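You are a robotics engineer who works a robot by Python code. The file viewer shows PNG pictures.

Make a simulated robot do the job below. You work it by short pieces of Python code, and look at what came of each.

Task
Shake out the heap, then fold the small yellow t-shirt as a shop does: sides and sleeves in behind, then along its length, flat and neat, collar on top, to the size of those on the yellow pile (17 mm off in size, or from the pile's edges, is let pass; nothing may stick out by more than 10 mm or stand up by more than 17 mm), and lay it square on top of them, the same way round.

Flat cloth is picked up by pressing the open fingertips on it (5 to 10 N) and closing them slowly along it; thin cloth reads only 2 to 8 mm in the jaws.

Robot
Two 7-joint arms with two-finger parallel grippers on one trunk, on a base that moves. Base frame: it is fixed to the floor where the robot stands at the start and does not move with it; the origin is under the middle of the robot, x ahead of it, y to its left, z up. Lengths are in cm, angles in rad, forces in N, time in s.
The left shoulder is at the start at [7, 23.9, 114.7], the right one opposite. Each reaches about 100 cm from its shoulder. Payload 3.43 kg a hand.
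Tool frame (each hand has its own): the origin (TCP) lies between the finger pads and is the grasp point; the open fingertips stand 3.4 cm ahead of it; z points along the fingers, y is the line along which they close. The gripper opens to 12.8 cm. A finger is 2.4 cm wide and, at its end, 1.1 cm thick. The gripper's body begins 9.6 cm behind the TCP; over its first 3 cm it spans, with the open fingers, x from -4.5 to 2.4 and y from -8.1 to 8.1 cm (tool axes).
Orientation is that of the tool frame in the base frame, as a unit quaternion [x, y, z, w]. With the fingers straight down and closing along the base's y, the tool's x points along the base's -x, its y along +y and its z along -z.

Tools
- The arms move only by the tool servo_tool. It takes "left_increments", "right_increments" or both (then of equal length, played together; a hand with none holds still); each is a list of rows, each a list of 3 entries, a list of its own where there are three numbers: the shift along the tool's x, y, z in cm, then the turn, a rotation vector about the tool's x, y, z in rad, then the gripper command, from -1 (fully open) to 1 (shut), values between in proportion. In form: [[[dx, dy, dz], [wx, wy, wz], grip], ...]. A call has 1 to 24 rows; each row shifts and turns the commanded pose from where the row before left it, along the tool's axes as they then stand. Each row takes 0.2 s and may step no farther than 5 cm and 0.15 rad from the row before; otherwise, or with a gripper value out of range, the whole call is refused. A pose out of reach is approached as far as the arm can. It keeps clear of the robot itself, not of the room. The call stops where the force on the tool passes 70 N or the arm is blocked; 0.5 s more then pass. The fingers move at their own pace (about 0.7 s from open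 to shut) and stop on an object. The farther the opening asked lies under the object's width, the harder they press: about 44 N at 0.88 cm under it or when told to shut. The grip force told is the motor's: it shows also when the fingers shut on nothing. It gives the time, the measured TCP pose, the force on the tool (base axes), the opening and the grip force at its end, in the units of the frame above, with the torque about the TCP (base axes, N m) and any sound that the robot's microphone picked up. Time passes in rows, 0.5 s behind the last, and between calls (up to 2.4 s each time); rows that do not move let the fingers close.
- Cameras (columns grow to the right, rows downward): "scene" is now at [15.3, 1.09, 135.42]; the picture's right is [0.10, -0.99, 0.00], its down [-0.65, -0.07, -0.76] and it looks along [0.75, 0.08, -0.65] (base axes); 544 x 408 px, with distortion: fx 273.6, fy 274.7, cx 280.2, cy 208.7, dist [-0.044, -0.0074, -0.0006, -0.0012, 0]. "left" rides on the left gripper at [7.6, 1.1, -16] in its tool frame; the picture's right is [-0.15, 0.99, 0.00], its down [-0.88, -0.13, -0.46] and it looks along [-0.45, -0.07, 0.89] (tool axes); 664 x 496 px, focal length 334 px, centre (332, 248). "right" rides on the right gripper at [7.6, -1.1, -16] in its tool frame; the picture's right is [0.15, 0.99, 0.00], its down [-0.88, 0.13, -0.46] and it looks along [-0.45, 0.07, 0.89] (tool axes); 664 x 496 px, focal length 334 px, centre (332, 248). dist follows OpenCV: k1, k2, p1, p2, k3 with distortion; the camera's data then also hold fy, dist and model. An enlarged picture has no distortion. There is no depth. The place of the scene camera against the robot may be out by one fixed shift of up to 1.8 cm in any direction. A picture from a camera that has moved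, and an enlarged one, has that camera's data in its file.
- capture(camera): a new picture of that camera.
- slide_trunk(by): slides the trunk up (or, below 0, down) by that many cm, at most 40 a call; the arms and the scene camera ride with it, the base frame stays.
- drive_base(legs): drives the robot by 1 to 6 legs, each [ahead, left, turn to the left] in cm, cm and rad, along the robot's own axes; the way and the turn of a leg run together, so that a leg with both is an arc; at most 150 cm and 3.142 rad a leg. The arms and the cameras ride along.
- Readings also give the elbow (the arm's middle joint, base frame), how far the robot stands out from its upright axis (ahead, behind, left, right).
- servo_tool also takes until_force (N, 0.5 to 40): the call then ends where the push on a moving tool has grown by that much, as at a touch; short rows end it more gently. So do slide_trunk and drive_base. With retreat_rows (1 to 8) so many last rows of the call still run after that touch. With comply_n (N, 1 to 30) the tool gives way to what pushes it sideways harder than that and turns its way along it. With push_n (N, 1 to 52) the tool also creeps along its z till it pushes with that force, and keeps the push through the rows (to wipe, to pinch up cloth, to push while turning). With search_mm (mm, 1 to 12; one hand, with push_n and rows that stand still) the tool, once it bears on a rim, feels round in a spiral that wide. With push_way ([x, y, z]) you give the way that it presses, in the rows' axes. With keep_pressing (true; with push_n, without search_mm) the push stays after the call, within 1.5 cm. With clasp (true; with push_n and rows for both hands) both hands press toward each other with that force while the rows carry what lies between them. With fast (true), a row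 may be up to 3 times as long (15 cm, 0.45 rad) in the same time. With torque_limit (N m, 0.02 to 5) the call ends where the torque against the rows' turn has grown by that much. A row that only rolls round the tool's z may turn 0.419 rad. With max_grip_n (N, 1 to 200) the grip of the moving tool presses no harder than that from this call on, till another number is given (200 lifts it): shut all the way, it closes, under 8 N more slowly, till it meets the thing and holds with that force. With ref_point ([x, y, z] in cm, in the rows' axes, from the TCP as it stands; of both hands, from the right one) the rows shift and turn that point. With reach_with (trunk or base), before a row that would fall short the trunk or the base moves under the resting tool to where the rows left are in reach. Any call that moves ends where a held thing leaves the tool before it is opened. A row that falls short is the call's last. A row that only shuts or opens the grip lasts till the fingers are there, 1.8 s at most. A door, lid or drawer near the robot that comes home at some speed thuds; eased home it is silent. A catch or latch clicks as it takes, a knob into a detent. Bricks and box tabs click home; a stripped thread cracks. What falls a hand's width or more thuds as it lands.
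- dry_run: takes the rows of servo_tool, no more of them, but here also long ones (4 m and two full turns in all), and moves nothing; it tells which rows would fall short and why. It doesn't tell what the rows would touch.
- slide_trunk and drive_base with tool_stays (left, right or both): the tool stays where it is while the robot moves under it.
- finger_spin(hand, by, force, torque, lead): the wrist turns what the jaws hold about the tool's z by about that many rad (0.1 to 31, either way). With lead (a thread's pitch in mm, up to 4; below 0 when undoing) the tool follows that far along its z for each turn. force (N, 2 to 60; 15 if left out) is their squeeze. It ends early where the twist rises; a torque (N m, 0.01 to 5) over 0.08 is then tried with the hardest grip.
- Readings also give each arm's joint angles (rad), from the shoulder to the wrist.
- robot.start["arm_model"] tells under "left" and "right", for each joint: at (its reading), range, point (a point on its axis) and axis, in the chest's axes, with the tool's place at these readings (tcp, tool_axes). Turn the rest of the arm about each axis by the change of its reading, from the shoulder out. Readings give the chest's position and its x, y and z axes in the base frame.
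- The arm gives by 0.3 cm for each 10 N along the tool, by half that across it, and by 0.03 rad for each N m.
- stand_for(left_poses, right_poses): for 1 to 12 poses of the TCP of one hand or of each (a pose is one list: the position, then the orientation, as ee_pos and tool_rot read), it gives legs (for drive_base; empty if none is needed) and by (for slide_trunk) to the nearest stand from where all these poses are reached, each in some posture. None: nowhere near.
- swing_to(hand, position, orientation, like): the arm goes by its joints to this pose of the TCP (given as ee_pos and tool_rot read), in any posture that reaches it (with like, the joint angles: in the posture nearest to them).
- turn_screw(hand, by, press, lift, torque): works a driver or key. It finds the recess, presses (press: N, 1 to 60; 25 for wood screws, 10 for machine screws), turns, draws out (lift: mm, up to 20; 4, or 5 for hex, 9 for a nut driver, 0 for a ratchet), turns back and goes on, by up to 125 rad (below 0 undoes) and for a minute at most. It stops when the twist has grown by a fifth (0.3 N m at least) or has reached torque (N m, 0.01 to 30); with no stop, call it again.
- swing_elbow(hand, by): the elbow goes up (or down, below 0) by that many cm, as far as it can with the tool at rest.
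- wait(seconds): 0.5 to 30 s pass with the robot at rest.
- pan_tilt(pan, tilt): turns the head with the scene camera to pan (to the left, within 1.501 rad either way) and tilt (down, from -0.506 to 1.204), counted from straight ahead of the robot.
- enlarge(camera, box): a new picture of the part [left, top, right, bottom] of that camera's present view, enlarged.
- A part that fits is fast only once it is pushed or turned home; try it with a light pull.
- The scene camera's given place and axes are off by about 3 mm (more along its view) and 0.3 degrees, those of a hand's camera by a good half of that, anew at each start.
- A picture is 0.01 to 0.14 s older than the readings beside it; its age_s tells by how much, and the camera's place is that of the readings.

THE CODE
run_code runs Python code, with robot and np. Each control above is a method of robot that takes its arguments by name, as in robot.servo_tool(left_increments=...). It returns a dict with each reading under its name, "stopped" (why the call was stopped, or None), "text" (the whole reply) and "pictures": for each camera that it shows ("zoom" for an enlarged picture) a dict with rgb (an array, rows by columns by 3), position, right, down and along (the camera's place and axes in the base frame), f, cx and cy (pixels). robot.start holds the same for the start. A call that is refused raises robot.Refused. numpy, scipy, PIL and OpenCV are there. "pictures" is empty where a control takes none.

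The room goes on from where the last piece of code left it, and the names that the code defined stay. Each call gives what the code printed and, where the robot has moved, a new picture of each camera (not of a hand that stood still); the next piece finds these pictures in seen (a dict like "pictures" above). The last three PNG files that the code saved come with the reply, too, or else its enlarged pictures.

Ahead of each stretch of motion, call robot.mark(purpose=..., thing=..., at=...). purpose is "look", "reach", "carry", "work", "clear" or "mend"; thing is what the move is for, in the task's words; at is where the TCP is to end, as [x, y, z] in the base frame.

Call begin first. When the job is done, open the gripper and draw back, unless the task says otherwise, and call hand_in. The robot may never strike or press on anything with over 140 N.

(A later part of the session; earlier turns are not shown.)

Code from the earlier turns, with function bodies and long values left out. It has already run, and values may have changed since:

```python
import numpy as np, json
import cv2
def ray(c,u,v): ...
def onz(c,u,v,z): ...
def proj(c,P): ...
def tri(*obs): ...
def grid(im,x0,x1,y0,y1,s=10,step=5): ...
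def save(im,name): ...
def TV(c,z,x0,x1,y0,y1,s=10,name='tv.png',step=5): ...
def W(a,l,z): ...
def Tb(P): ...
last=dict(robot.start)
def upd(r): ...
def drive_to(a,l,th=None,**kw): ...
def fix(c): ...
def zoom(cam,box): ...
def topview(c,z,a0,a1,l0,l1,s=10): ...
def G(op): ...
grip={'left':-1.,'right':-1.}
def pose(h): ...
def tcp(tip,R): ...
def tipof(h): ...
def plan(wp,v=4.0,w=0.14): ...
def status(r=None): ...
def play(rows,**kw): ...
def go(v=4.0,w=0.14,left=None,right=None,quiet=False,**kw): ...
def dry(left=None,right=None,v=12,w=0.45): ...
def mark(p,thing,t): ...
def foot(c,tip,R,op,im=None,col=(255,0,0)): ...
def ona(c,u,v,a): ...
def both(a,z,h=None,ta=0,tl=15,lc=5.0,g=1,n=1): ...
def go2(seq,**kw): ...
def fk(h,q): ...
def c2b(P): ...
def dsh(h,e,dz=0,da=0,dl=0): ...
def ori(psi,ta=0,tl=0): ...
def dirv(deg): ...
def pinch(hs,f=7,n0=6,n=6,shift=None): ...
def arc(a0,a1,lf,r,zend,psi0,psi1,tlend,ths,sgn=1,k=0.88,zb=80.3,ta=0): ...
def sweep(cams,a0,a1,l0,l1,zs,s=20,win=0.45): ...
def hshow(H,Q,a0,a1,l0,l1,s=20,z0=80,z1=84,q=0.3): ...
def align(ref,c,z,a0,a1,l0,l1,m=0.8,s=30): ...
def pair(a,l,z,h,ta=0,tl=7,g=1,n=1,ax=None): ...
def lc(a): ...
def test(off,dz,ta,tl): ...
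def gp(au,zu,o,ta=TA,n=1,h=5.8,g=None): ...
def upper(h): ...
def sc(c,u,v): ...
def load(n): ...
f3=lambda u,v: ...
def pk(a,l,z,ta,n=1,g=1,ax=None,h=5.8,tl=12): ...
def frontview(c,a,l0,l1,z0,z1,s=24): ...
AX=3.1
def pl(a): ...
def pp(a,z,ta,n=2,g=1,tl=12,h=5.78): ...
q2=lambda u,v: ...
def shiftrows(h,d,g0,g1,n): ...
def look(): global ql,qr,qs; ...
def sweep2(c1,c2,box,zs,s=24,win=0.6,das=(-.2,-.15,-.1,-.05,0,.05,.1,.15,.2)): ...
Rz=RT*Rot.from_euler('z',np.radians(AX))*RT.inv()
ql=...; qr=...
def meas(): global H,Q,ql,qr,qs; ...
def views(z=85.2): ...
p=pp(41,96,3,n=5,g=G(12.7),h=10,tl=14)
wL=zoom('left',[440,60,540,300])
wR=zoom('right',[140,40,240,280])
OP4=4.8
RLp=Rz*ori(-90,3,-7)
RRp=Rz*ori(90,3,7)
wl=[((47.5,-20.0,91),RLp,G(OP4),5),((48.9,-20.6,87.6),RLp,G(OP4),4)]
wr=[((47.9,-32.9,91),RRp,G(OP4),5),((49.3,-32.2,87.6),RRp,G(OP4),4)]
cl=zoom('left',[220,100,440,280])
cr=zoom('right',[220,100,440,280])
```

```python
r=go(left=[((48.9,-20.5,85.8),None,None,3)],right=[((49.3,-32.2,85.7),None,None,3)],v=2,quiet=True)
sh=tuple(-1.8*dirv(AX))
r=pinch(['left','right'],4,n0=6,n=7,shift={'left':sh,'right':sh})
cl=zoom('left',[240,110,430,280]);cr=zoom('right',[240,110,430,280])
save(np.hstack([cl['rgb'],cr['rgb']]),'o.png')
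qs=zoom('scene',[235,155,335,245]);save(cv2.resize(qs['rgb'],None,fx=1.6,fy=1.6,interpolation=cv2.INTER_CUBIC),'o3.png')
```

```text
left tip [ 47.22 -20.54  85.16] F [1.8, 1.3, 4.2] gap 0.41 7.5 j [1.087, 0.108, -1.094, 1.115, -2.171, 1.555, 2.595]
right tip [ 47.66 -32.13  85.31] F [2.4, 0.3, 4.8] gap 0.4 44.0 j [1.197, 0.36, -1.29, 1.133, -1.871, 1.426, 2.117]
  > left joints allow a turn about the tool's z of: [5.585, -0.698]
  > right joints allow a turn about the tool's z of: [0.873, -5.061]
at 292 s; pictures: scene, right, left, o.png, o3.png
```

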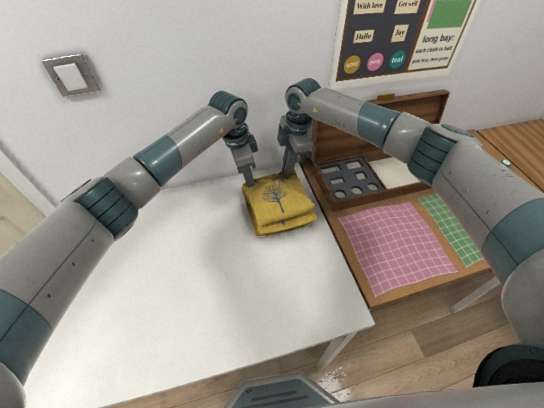

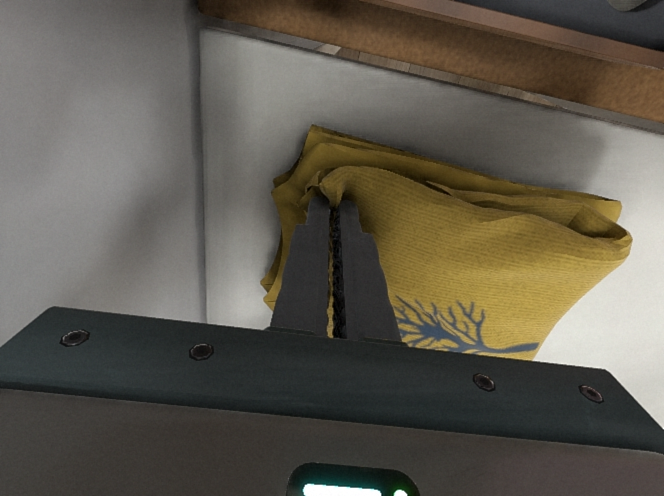

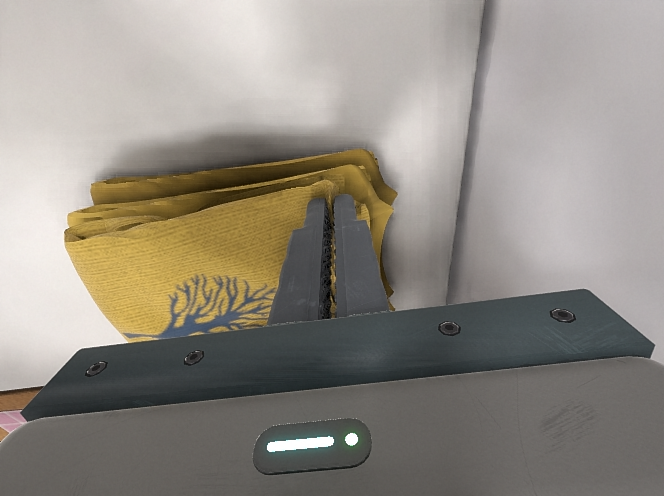

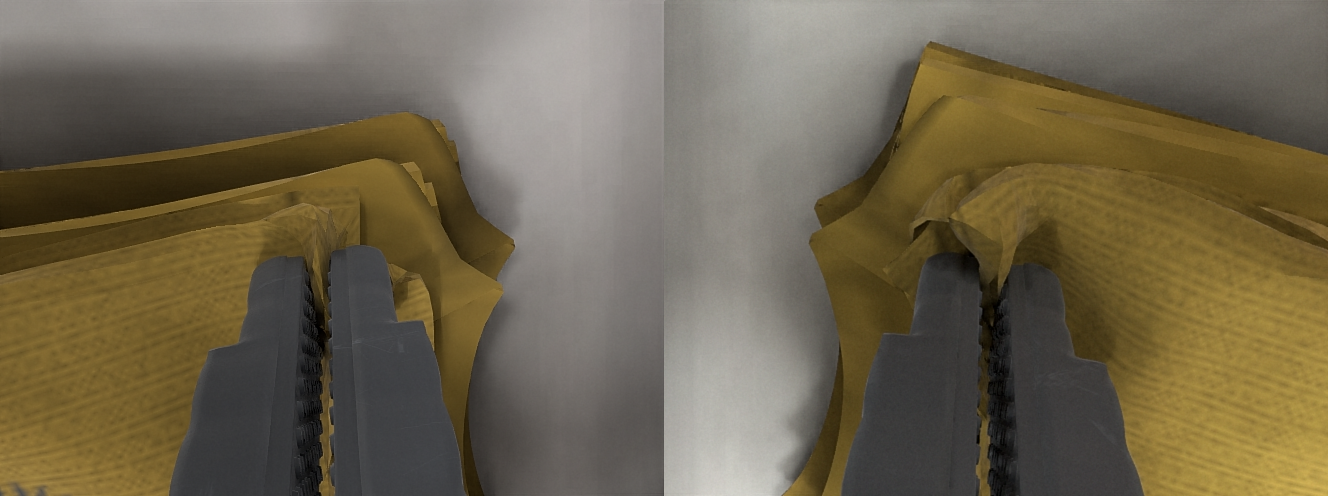

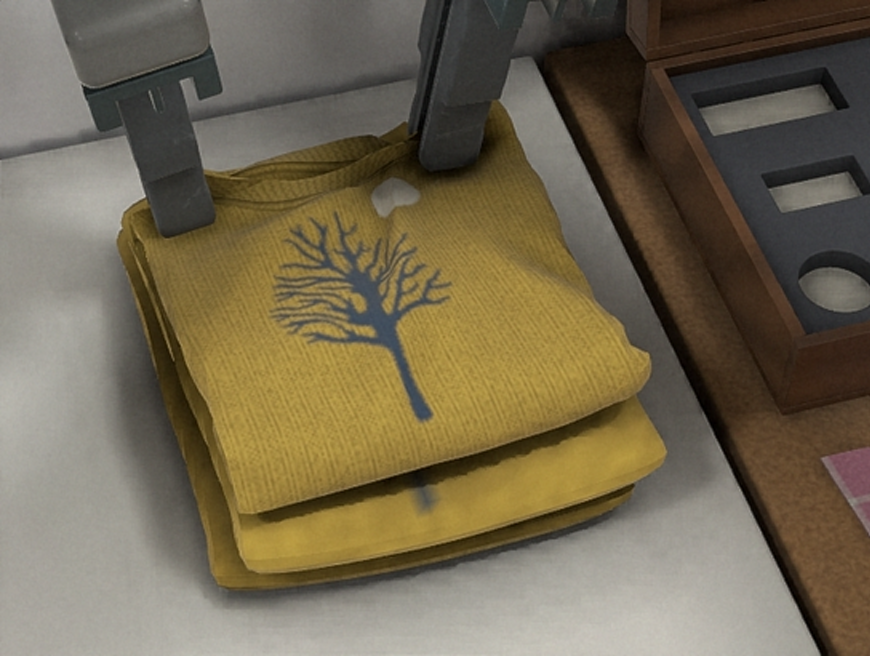

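```python
import inspect
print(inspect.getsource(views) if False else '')
status()
z1=zoom('scene',[235,155,335,245])
save(z1['rgb'],'z1.png') if isinstance(z1,dict) else print(type(z1))
```

```text
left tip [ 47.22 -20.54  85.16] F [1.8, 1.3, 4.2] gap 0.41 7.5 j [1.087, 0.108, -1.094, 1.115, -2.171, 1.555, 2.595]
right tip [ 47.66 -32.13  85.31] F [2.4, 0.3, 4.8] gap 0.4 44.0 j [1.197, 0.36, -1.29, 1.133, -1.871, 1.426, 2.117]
at 292 s; pictures: z1.png
```

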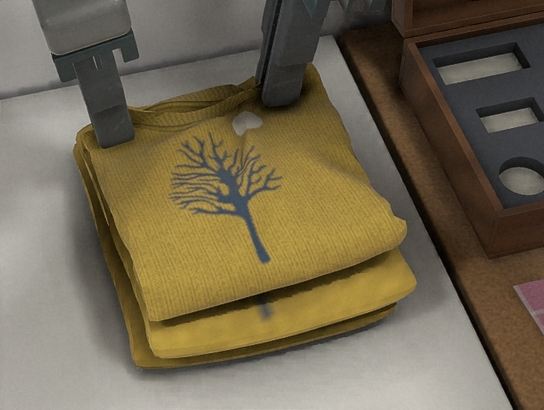

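```python
import inspect
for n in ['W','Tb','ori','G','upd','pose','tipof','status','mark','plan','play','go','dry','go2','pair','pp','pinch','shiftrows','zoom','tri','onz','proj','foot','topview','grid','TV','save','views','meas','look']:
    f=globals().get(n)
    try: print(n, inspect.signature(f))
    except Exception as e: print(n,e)
print(type(z1), z1.keys() if isinstance(z1,dict) else None)
cl=robot.capture(camera='left')['pictures']['left']; cr=robot.capture(camera='right')['pictures']['right']
save(np.hstack([cl['rgb'],cr['rgb']]),'hands.png')
im=views(85.5)
save(im,'v.png')
```

```text
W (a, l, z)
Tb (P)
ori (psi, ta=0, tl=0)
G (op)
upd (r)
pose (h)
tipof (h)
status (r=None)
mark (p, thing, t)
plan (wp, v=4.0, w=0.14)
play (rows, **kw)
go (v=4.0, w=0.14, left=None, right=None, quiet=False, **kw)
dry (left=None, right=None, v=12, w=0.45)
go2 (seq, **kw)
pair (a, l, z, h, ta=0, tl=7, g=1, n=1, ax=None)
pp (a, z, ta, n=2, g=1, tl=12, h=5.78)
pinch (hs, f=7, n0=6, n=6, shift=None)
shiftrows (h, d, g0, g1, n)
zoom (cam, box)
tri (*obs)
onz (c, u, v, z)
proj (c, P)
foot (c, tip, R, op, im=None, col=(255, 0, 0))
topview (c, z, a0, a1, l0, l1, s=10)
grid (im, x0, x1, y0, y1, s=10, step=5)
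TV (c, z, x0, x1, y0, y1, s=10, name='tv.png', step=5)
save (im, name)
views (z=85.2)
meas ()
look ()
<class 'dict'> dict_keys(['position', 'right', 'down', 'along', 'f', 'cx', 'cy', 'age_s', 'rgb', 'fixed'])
at 292 s; pictures: hands.png, v.png
```

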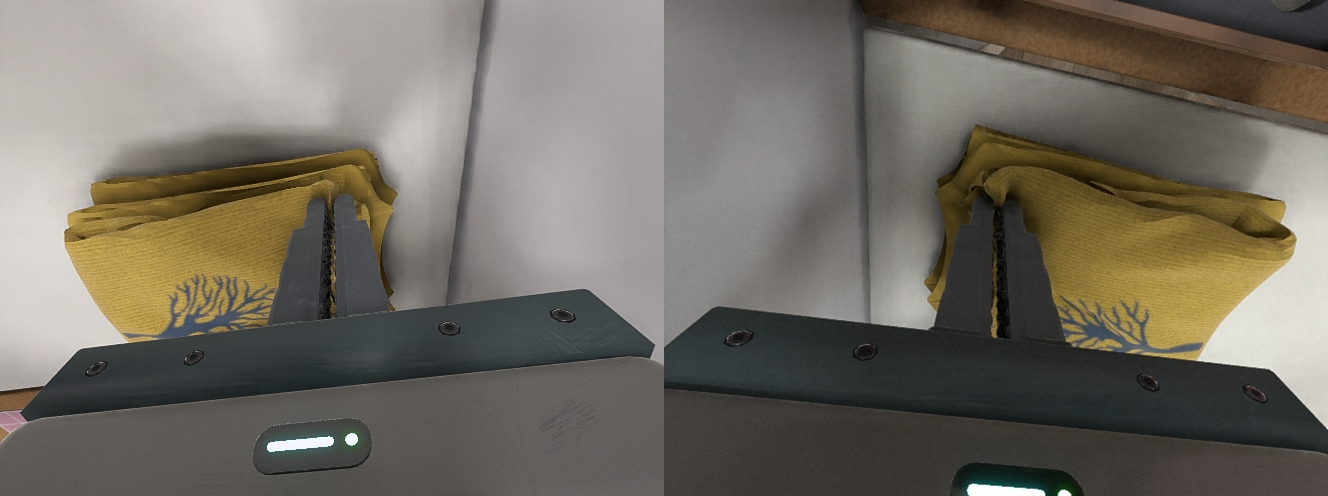

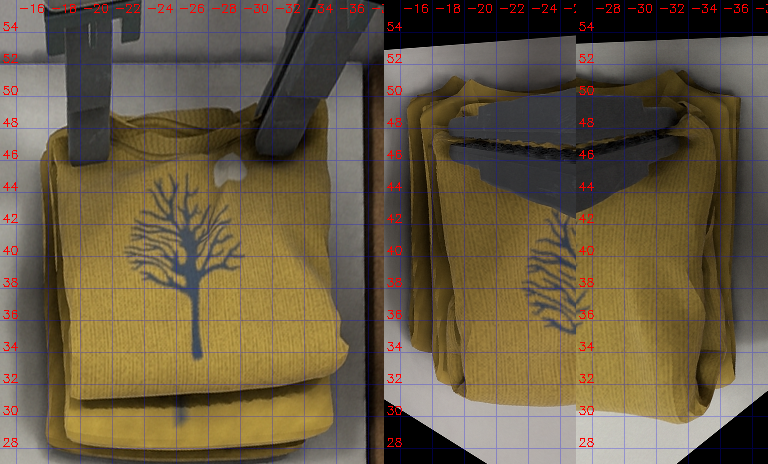

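```python
print(tri((z1,404,230),(cr,630,238)))
print(tri((z1,150,316),(cl,66,235)))
zl=zoom('left',[40,120,420,400]); zr=zoom('right',[260,100,660,400])
save(zl['rgb'],'zl.png'); save(zr['rgb'],'zr.png')
z2=zoom('scene',[240,195,330,245]); save(z2['rgb'],'z2.png')
```

```text
(array([ 96.46, -44.81,  87.46]), [0.01, 0.01])
(array([ 92.57, -29.11,  85.54]), [0.05, 0.05])
at 292 s; pictures: zl.png, zr.png, z2.png
```

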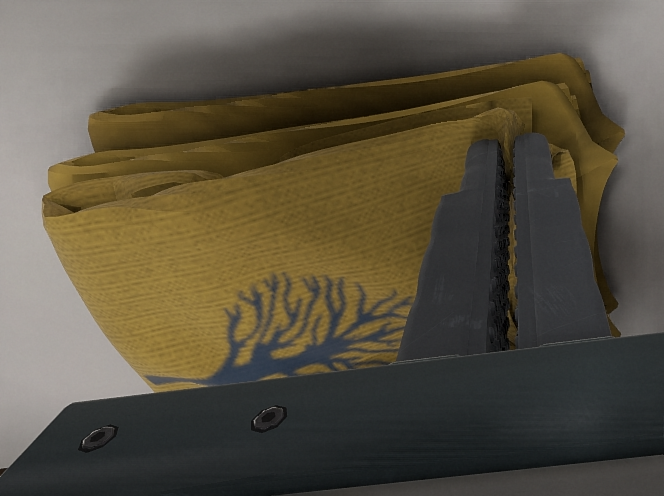

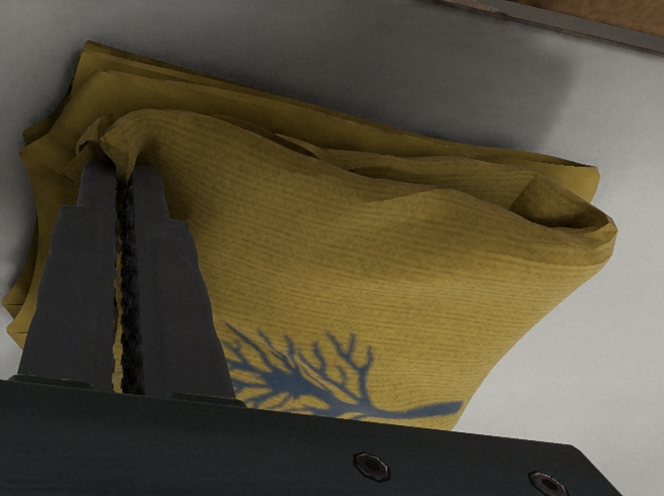

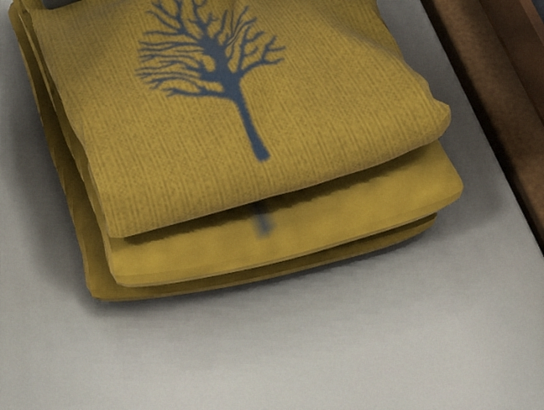

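```python
print(Tb(tri((z1,404,230),(cr,630,238))[0]))
print(Tb(tri((z1,150,316),(cl,66,235))[0]))
print('trunk end',Tb(tri((z2,262,158),(zr,463,408))[0]), tri((z2,262,158),(zr,463,408))[1])
print('pile R near', Tb(tri((z2,462,192),(zr,598,170))[0]),tri((z2,462,192),(zr,598,170))[1])
print('pile L near', Tb(tri((z2,115,280),(zl,48,178))[0]),tri((z2,115,280),(zl,48,178))[1])
print('L corner', Tb(tri((z2,110,233),(zl,43,205))[0]),tri((z2,110,233),(zl,43,205))[1])
print('R corner', Tb(tri((z2,450,118),(zr,617,240))[0]),tri((z2,450,118),(zr,617,240))[1])
import dis
print(grip, last.keys())
```

```text
[ 32.21 -35.74  87.46]
[ 31.49 -19.59  85.54]
trunk end [ 32.19 -26.85  87.53] [0.01, 0.01]
pile R near [ 30.53 -36.31  83.62] [0.01, 0.01]
pile L near [ 30.31 -19.5   83.4 ] [0.16, 0.16]
L corner [ 31.41 -19.57  85.55] [0.08, 0.08]
R corner [ 32.01 -35.63  87.73] [0.16, 0.16]
{'left': 1.0, 'right': 1.0} dict_keys(['stopped', 'text', 'clock', 'left_ee_pos', 'left_tool_rot', 'left_ft_force', 'left_wrist_torque', 'left_finger_gap', 'left_grasp_force', 'left_joint angles', 'left_elbow', 'right_ee_pos', 'right_tool_rot', 'right_ft_force', 'right_wrist_torque', 'right_finger_gap', 'right_grasp_force', 'right_joint angles', 'right_elbow', 'trunk travel left (down, up)', 'robot x, y, heading', 'stands out', 'chest position', 'chest axes', 'head pan, tilt', 'pictures', 'arm_model', "right joints allow a turn about the tool's z of", 'stopped in row 7 (right hand)', 'left_mean force', 'right_mean force', "left joints allow a turn about the tool's z of", 'stopped in row 7 (left hand)', 'cut short'])
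at 292 s; pictures: none, as the robot has not moved
```

```python
for k,v in list(globals().items()):
    if isinstance(v,dict) and 'rgb' in v:
        print(k, v['rgb'].shape, np.round(Tb(np.array(v['position'])),1), round(v['f']))
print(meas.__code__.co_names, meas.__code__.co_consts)
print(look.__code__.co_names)
print('pile trunk end', Tb(onz(z2,263,234,83.6)), 'edge', Tb(onz(z2,272,266,83.4)))
```

```text
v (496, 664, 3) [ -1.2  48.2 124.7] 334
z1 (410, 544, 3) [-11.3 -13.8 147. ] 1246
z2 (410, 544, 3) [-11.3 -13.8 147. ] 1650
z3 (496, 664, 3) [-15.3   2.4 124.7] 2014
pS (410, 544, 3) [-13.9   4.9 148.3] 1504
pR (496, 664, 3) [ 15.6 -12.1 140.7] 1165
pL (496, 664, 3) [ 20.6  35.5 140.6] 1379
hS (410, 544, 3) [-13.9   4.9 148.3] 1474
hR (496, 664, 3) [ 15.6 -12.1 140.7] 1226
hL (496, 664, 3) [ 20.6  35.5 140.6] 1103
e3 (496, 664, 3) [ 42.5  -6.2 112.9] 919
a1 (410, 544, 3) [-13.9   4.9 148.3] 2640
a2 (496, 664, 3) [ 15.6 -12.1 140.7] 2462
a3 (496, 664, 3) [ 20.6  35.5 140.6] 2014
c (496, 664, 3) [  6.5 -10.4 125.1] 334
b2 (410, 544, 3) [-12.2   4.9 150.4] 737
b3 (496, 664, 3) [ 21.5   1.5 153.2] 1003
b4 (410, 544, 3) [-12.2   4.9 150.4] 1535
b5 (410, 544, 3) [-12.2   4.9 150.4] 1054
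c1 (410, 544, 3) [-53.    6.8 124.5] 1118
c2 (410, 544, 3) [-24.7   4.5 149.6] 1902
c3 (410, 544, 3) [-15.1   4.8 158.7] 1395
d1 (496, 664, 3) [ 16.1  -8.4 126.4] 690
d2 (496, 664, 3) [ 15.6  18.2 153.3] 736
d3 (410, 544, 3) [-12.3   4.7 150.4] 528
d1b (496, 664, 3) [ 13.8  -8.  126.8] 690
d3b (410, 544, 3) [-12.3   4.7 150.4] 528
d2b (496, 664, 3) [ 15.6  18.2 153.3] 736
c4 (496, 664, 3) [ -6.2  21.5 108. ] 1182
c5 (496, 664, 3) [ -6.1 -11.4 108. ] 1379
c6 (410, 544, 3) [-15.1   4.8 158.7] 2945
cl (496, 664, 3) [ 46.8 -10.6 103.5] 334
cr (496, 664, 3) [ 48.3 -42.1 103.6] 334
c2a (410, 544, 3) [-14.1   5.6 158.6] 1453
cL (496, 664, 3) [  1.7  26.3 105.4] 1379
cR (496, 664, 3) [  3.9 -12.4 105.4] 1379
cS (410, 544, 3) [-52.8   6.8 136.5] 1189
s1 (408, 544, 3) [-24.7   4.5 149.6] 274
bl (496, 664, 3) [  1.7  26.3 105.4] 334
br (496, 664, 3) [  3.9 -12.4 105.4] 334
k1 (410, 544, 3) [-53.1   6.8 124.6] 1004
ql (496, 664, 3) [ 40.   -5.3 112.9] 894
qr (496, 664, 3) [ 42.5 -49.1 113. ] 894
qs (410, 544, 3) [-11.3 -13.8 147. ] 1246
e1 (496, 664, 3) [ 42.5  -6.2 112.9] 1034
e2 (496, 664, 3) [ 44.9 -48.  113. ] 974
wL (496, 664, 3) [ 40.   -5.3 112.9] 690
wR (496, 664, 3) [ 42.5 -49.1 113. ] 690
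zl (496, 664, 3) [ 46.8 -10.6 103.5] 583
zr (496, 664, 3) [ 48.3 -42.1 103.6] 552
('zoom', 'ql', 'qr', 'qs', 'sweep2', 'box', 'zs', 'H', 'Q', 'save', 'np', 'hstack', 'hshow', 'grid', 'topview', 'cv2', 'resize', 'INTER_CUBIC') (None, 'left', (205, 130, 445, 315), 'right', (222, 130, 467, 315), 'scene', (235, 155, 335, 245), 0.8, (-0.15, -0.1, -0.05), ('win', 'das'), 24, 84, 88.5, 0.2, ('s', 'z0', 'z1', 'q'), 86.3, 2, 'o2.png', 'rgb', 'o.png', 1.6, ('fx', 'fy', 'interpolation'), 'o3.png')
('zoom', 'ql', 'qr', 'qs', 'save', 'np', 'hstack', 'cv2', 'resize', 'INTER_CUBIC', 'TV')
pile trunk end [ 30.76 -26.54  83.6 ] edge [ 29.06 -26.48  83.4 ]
at 292 s; pictures: none, as the robot has not moved
```

```python
save(np.hstack([qs['rgb'],z1['rgb']]),'cmp.png')
save(np.hstack([ql['rgb'],qr['rgb']]),'cmp2.png')
print(np.round(Tb(np.array(ql['position'])),1),np.round(Tb(np.array(qr['position'])),1))
```

```text
[ 40.   -5.3 112.9] [ 42.5 -49.1 113. ]
at 292 s; pictures: cmp.png, cmp2.png
```

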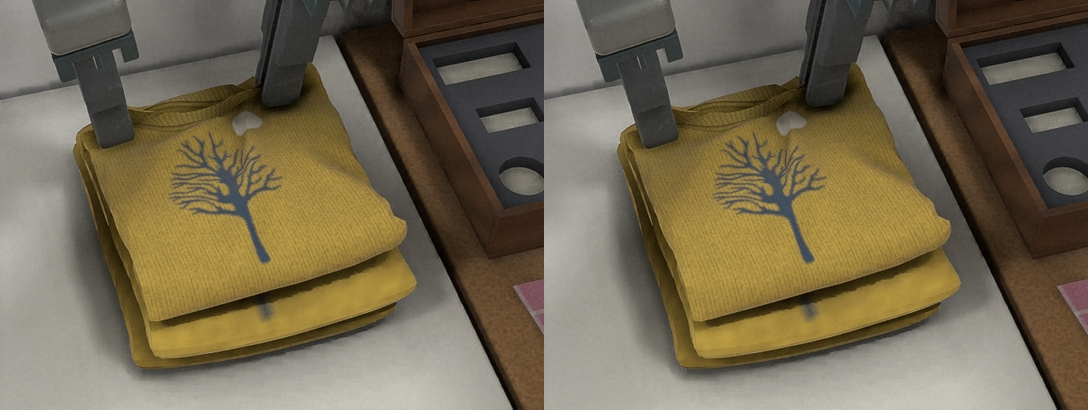

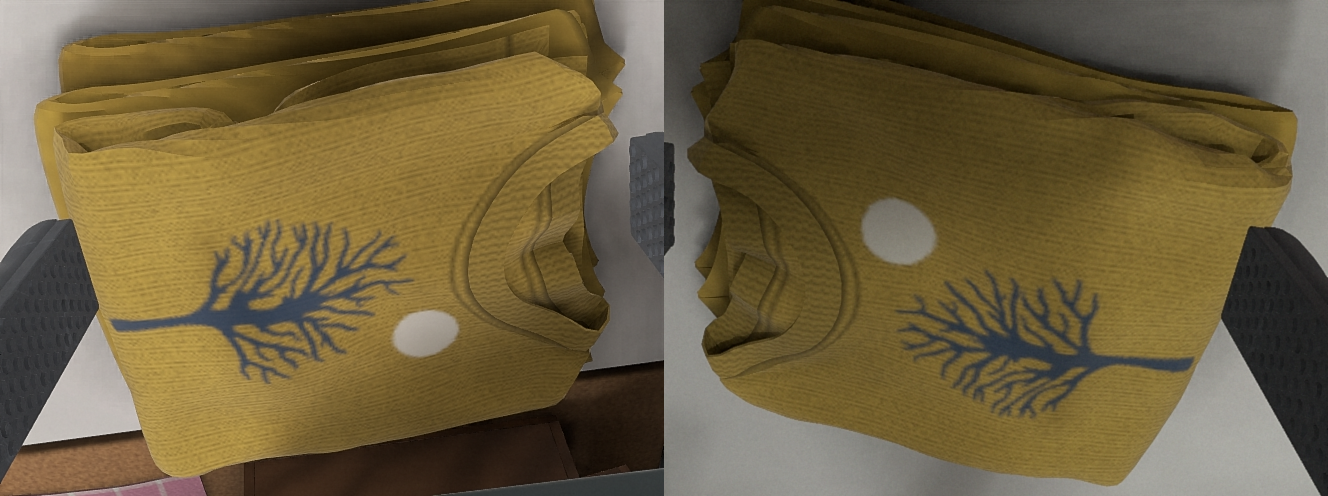

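```python
mark('carry','small yellow t-shirt',(47.4,-26.3,86.6))
r=go(left=[((47.3,-20.4,86.5),RLp,1,4)],right=[((47.7,-32.4,86.6),RRp,1,4)],v=2)
def look2():
    global z1,z2,zl,zr
    z1=zoom('scene',[235,155,335,245]); z2=zoom('scene',[240,195,330,245])
    zl=zoom('left',[40,120,420,400]); zr=zoom('right',[260,100,660,400])
    save(np.hstack([zl['rgb'],zr['rgb']]),'h.png'); save(np.hstack([z1['rgb'],z2['rgb']]),'s.png')
look2()
```

```text
left tip [ 47.29 -20.49  86.36] F [-0.4, -0.5, -0.9] gap 0.41 7.1 j [1.101, 0.113, -1.087, 1.131, -2.161, 1.576, 2.602]
right tip [ 47.58 -32.49  86.3 ] F [-0.3, 0.9, -0.1] gap 0.38 43.8 j [1.211, 0.365, -1.286, 1.138, -1.859, 1.452, 2.119]
  > left joints allow a turn about the tool's z of: [5.585, -0.698]
  > right joints allow a turn about the tool's z of: [0.873, -5.061]
at 294 s; pictures: scene, right, left, h.png, s.png
```

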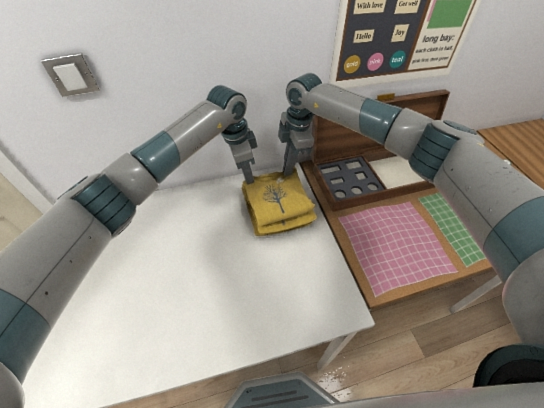

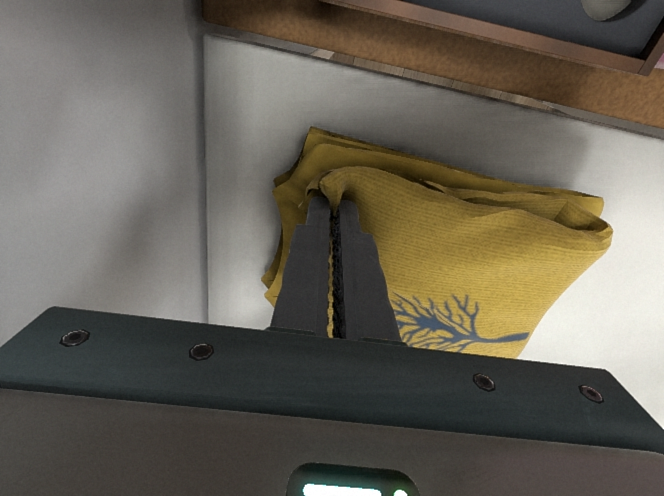

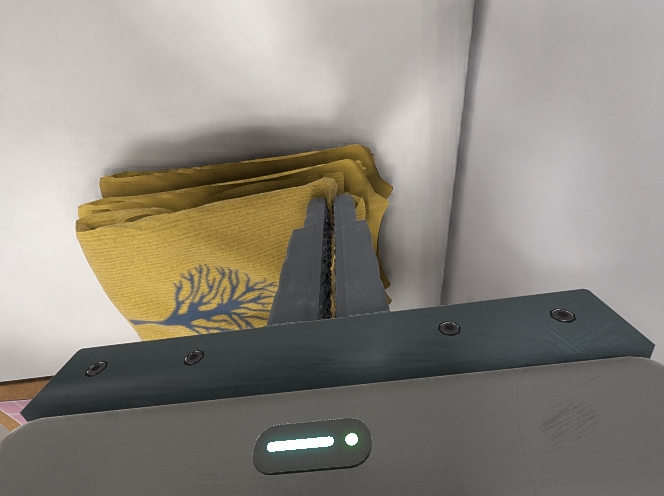

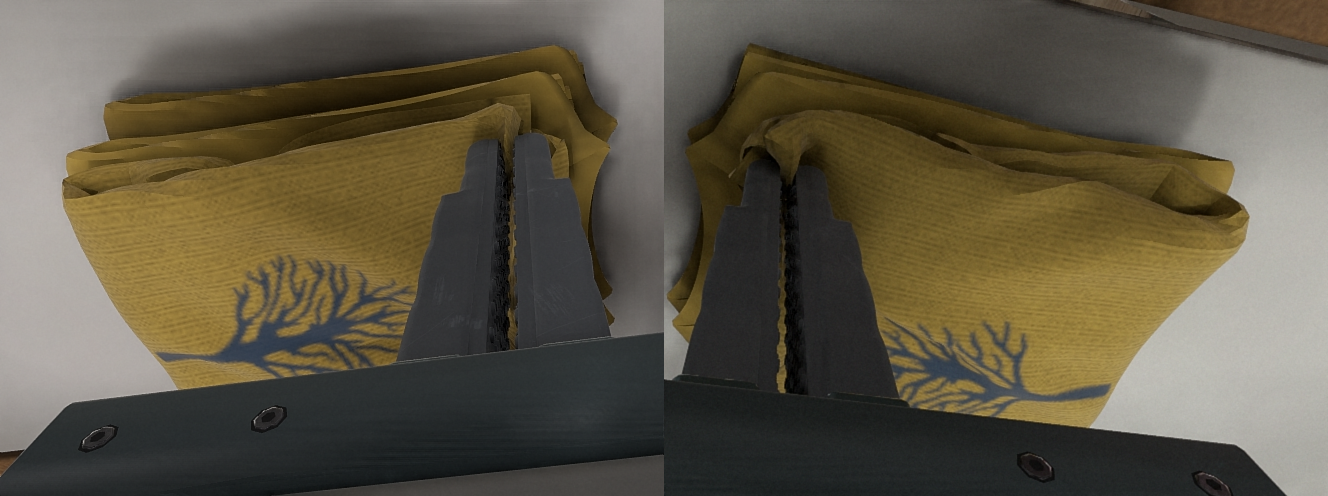

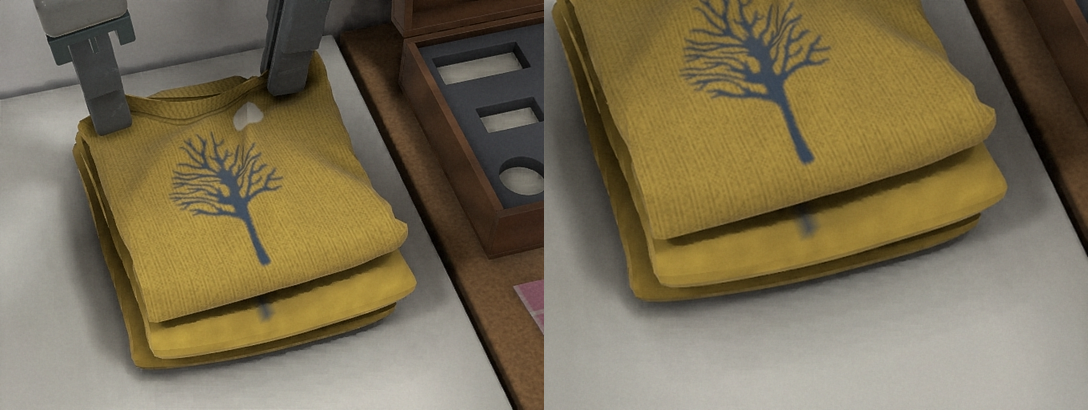

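```python
def T3(*o):
    p,e=tri(*o); return np.round(Tb(p),2),e
print('L corner',T3((z2,654-544,234),(zl,63,192)))
print('R corner',T3((z2,996-544,121),(zr,1249-664,224)))
print('trunk end',T3((z2,806-544,161),(zr,1110-664,391),(zl,158,357)))
print('L hem corner', Tb(onz(zl,529,95,84.6)))
a=zoom('right',[280,150,400,240]); b=zoom('right',[400,150,640,300]); c=zoom('left',[60,150,260,280])
save(a['rgb'],'a.png'); save(b['rgb'],'b.png'); save(c['rgb'],'c.png')
```

```text
L corner (array([ 31.36, -19.64,  85.6 ]), [0.14, 0.14])
R corner (array([ 31.92, -35.73,  87.59]), [0.16, 0.16])
trunk end (array([ 32.24, -26.83,  87.29]), [0.07, 0.25, 0.26])
L hem corner [ 48.34 -18.5   84.6 ]
at 294 s; pictures: a.png, b.png, c.png
```

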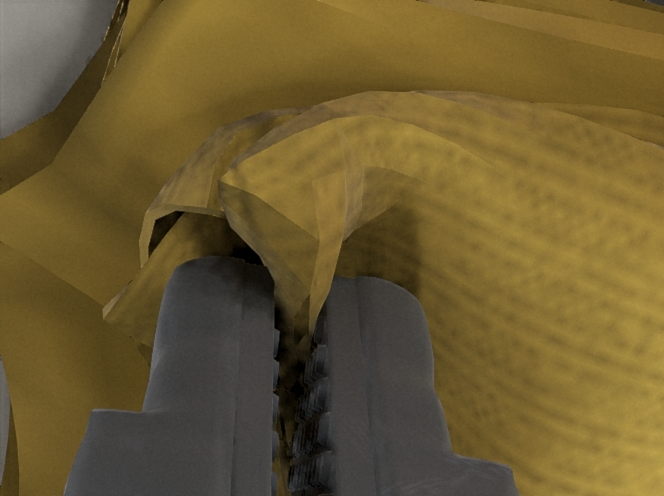

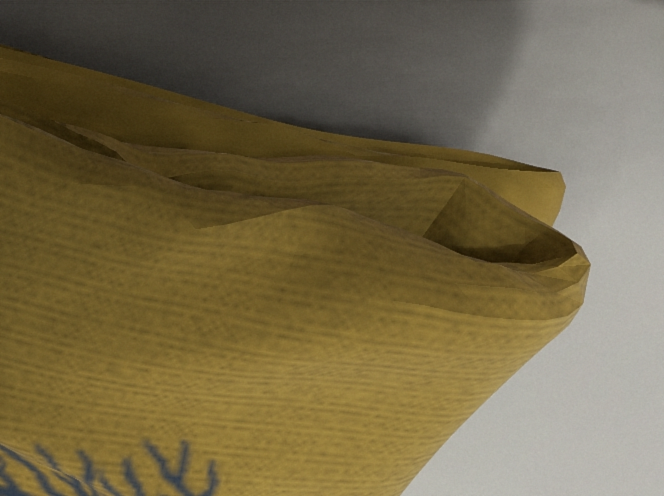

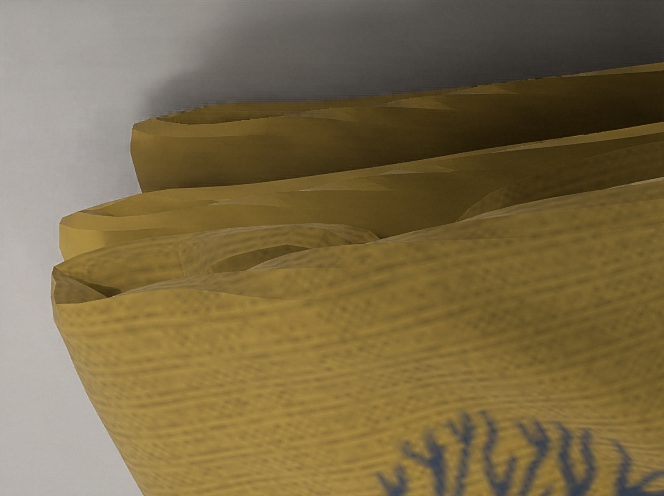

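```python
mark('work','small yellow t-shirt',(49.1,-26.4,86.5))
RLp2=Rz@ori(-90,6,-7) if isinstance(Rz,np.ndarray) else Rz*ori(-90,6,-7)
RRp2=Rz@ori(90,6,7) if isinstance(Rz,np.ndarray) else Rz*ori(90,6,7)
r=go(left=[((49.2,-20.2,86.4),RLp2,1,6)],right=[((49.0,-32.5,86.5),RRp2,1,6)],v=2)
look2()
```

```text
left tip [ 49.14 -20.22  86.38] F [-1.0, -0.8, -0.2] gap 0.41 7.2 j [1.112, 0.11, -1.101, 1.107, -2.194, 1.538, 2.587]
right tip [ 49.04 -32.44  86.58] F [0.5, 0.8, -0.1] gap 0.38 44.1 j [1.213, 0.365, -1.288, 1.143, -1.892, 1.408, 2.115]
  > left joints allow a turn about the tool's z of: [5.585, -0.698]
  > right joints allow a turn about the tool's z of: [0.873, -5.061]
at 296 s; pictures: scene, right, left, h.png, s.png
```

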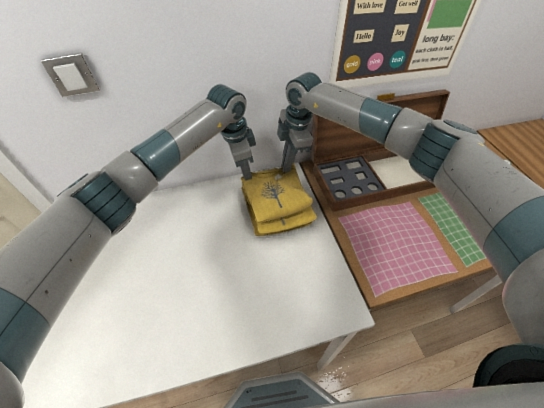

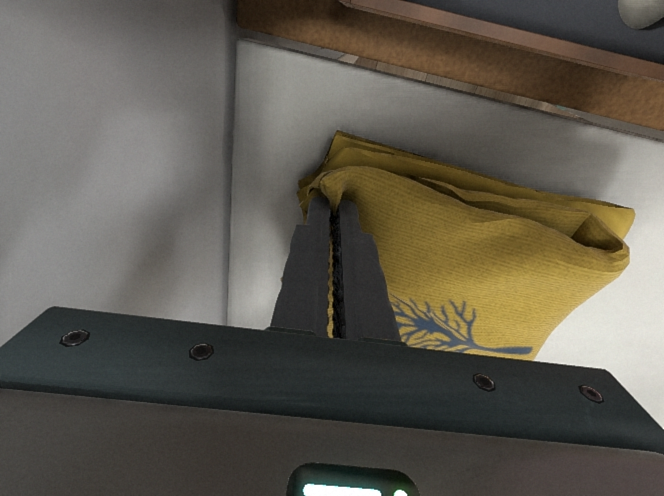

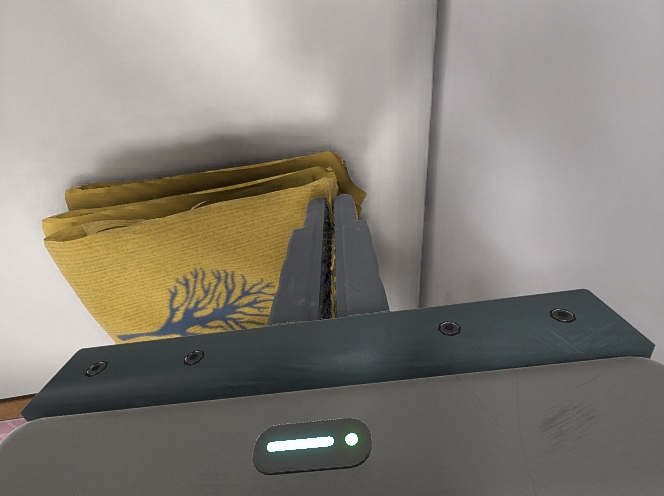

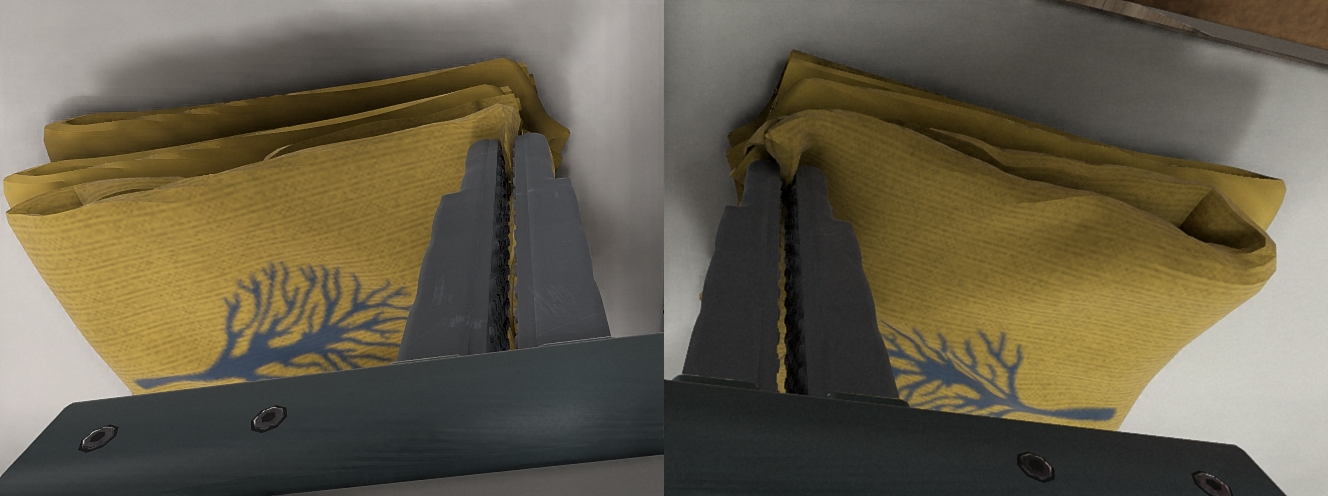

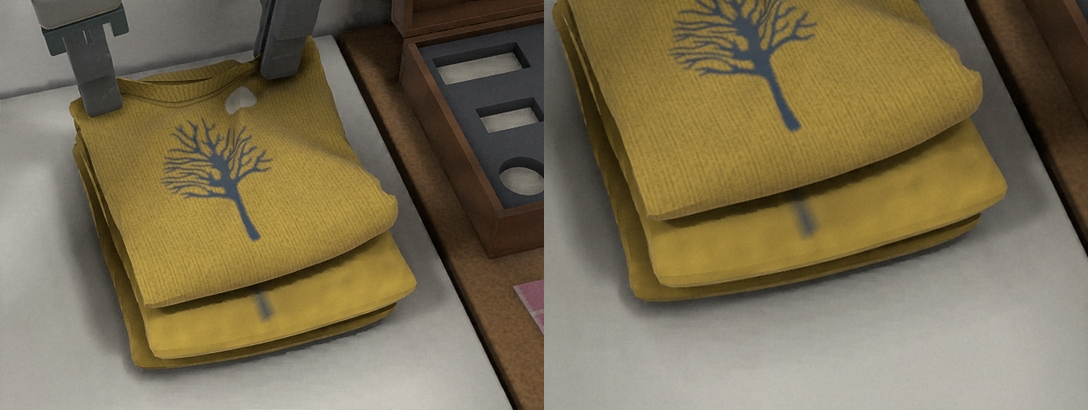

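```python
print('L corner',T3((z2,648-544,215),(zl,7,213)))
print('R corner',T3((z2,980-544,82),(zr,1276-664,257)))
print('trunk end',T3((z2,793-544,129),(zr,1116-664,413),(zl,138,384)))
a=zoom('left',[270,150,390,240]); b=zoom('right',[400,150,660,330]); c=zoom('left',[20,150,260,300])
save(a['rgb'],'a.png'); save(b['rgb'],'b.png'); save(c['rgb'],'c.png')
```

```text
L corner (array([ 32.09, -19.45,  86.04]), [0.01, 0.01])
R corner (array([ 33.44, -35.48,  88.71]), [0.07, 0.07])
trunk end (array([ 33.77, -26.68,  87.77]), [0.03, 0.25, 0.26])
at 296 s; pictures: a.png, b.png, c.png
```

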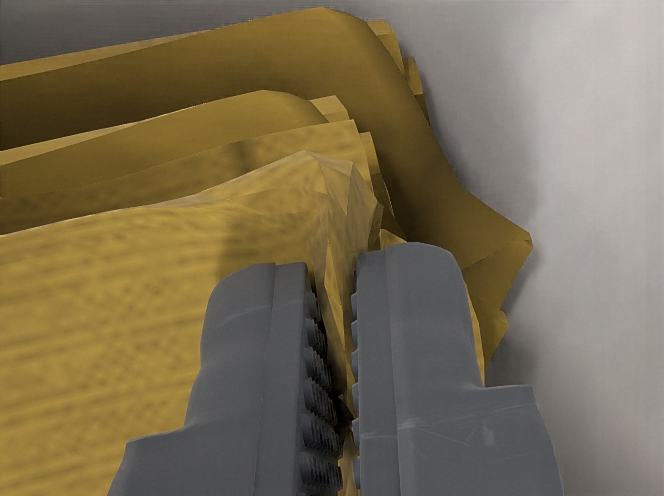

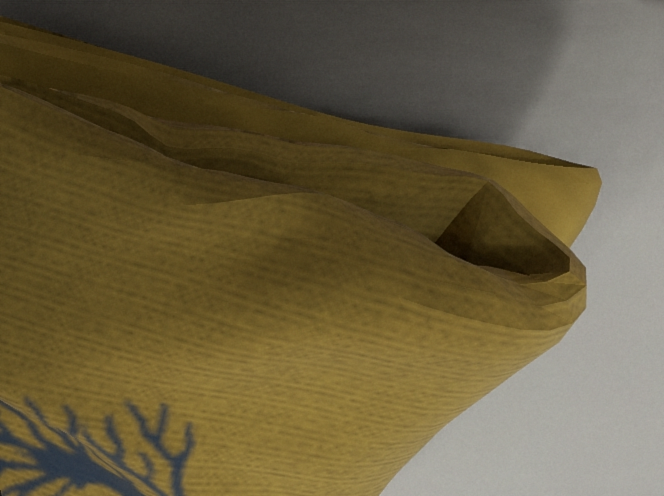

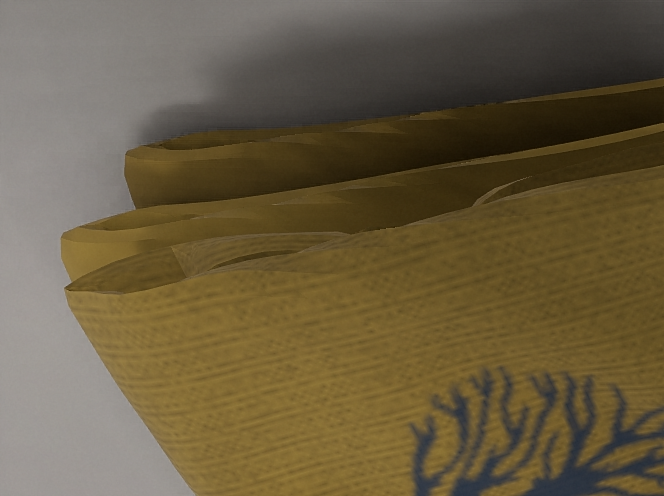

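```python
def RR(psi,ta,tl):
    o=ori(psi,ta,tl)
    return Rz@o if isinstance(Rz,np.ndarray) else Rz*o
mark('carry','small yellow t-shirt',(49.0,-26.4,85.4))
r=go(left=[((49.0,-20.25,85.35),RR(-90,8,-7),1,4)],right=[((48.9,-32.45,85.45),RR(90,8,7),1,4)],v=2)
rows=shiftrows('left',(1.8,0.1,0),G(0.5),G(4.0),6)
print(type(rows),len(rows)); print(np.round(np.array([list(x[0])+list(x[1])+[x[2]] for x in rows]),2))
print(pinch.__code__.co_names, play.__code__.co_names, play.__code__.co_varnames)
```

```text
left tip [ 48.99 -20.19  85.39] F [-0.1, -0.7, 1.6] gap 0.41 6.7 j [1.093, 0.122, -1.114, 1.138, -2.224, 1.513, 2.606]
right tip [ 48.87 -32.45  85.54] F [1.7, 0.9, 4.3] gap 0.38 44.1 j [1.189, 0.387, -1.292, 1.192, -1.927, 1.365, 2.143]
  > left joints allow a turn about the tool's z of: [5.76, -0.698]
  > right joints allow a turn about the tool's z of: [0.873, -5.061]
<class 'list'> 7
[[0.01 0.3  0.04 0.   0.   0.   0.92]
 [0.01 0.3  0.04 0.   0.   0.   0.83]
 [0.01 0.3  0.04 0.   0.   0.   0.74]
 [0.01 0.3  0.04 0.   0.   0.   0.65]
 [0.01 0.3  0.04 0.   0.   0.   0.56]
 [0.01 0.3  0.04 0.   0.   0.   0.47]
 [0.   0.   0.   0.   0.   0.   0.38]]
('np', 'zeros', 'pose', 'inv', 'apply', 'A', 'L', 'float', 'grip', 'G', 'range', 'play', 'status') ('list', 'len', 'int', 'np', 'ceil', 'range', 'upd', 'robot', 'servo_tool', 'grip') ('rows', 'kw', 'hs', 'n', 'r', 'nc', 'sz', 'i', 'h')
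at 297 s; pictures: scene, right, left
```

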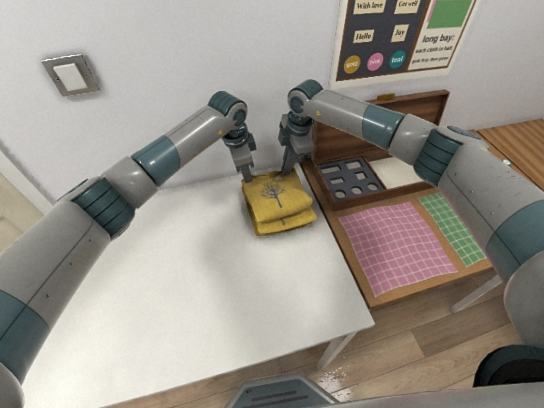

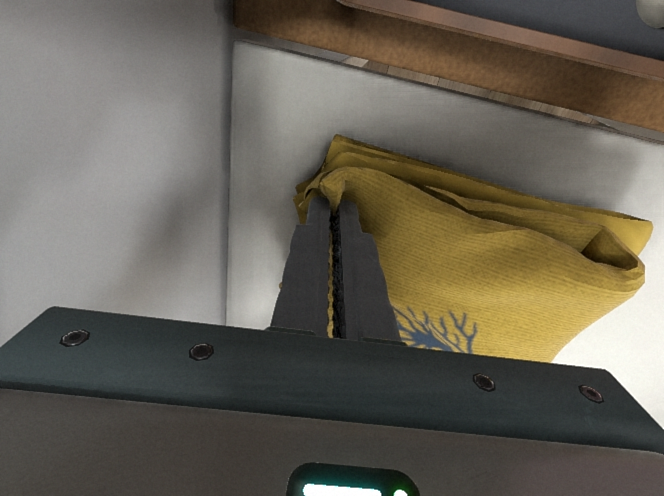

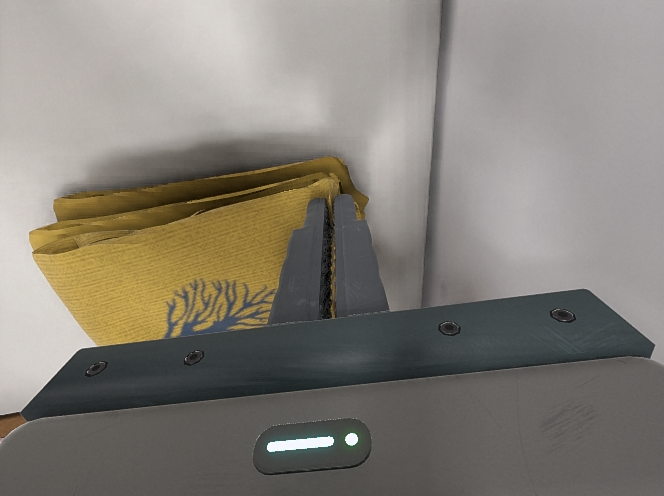

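```python
mark('clear','small yellow t-shirt',(50.6,-26.3,89.5))
rows={'left':shiftrows('left',(1.75,0.1,-0.05),G(0.5),G(4.0),6),'right':shiftrows('right',(1.75,0.1,0.05),G(0.5),G(4.0),6)}
r=play(rows); status()
tl_,tr_=tipof('left'),tipof('right')
print(tl_,tr_)
look2()
```

```text
left tip [ 50.68 -20.07  85.41] F [-2.6, -1.4, 3.7] gap 4.0 0.6 j [1.115, 0.098, -1.11, 1.045, -2.213, 1.487, 2.546]
right tip [ 50.51 -32.39  85.56] F [0.0, -0.1, 1.7] gap 4.01 0.5 j [1.204, 0.342, -1.286, 1.084, -1.908, 1.36, 2.08]
[ 50.68 -20.07  85.41] [ 50.51 -32.39  85.56]
at 299 s; pictures: scene, right, left, h.png, s.png
```

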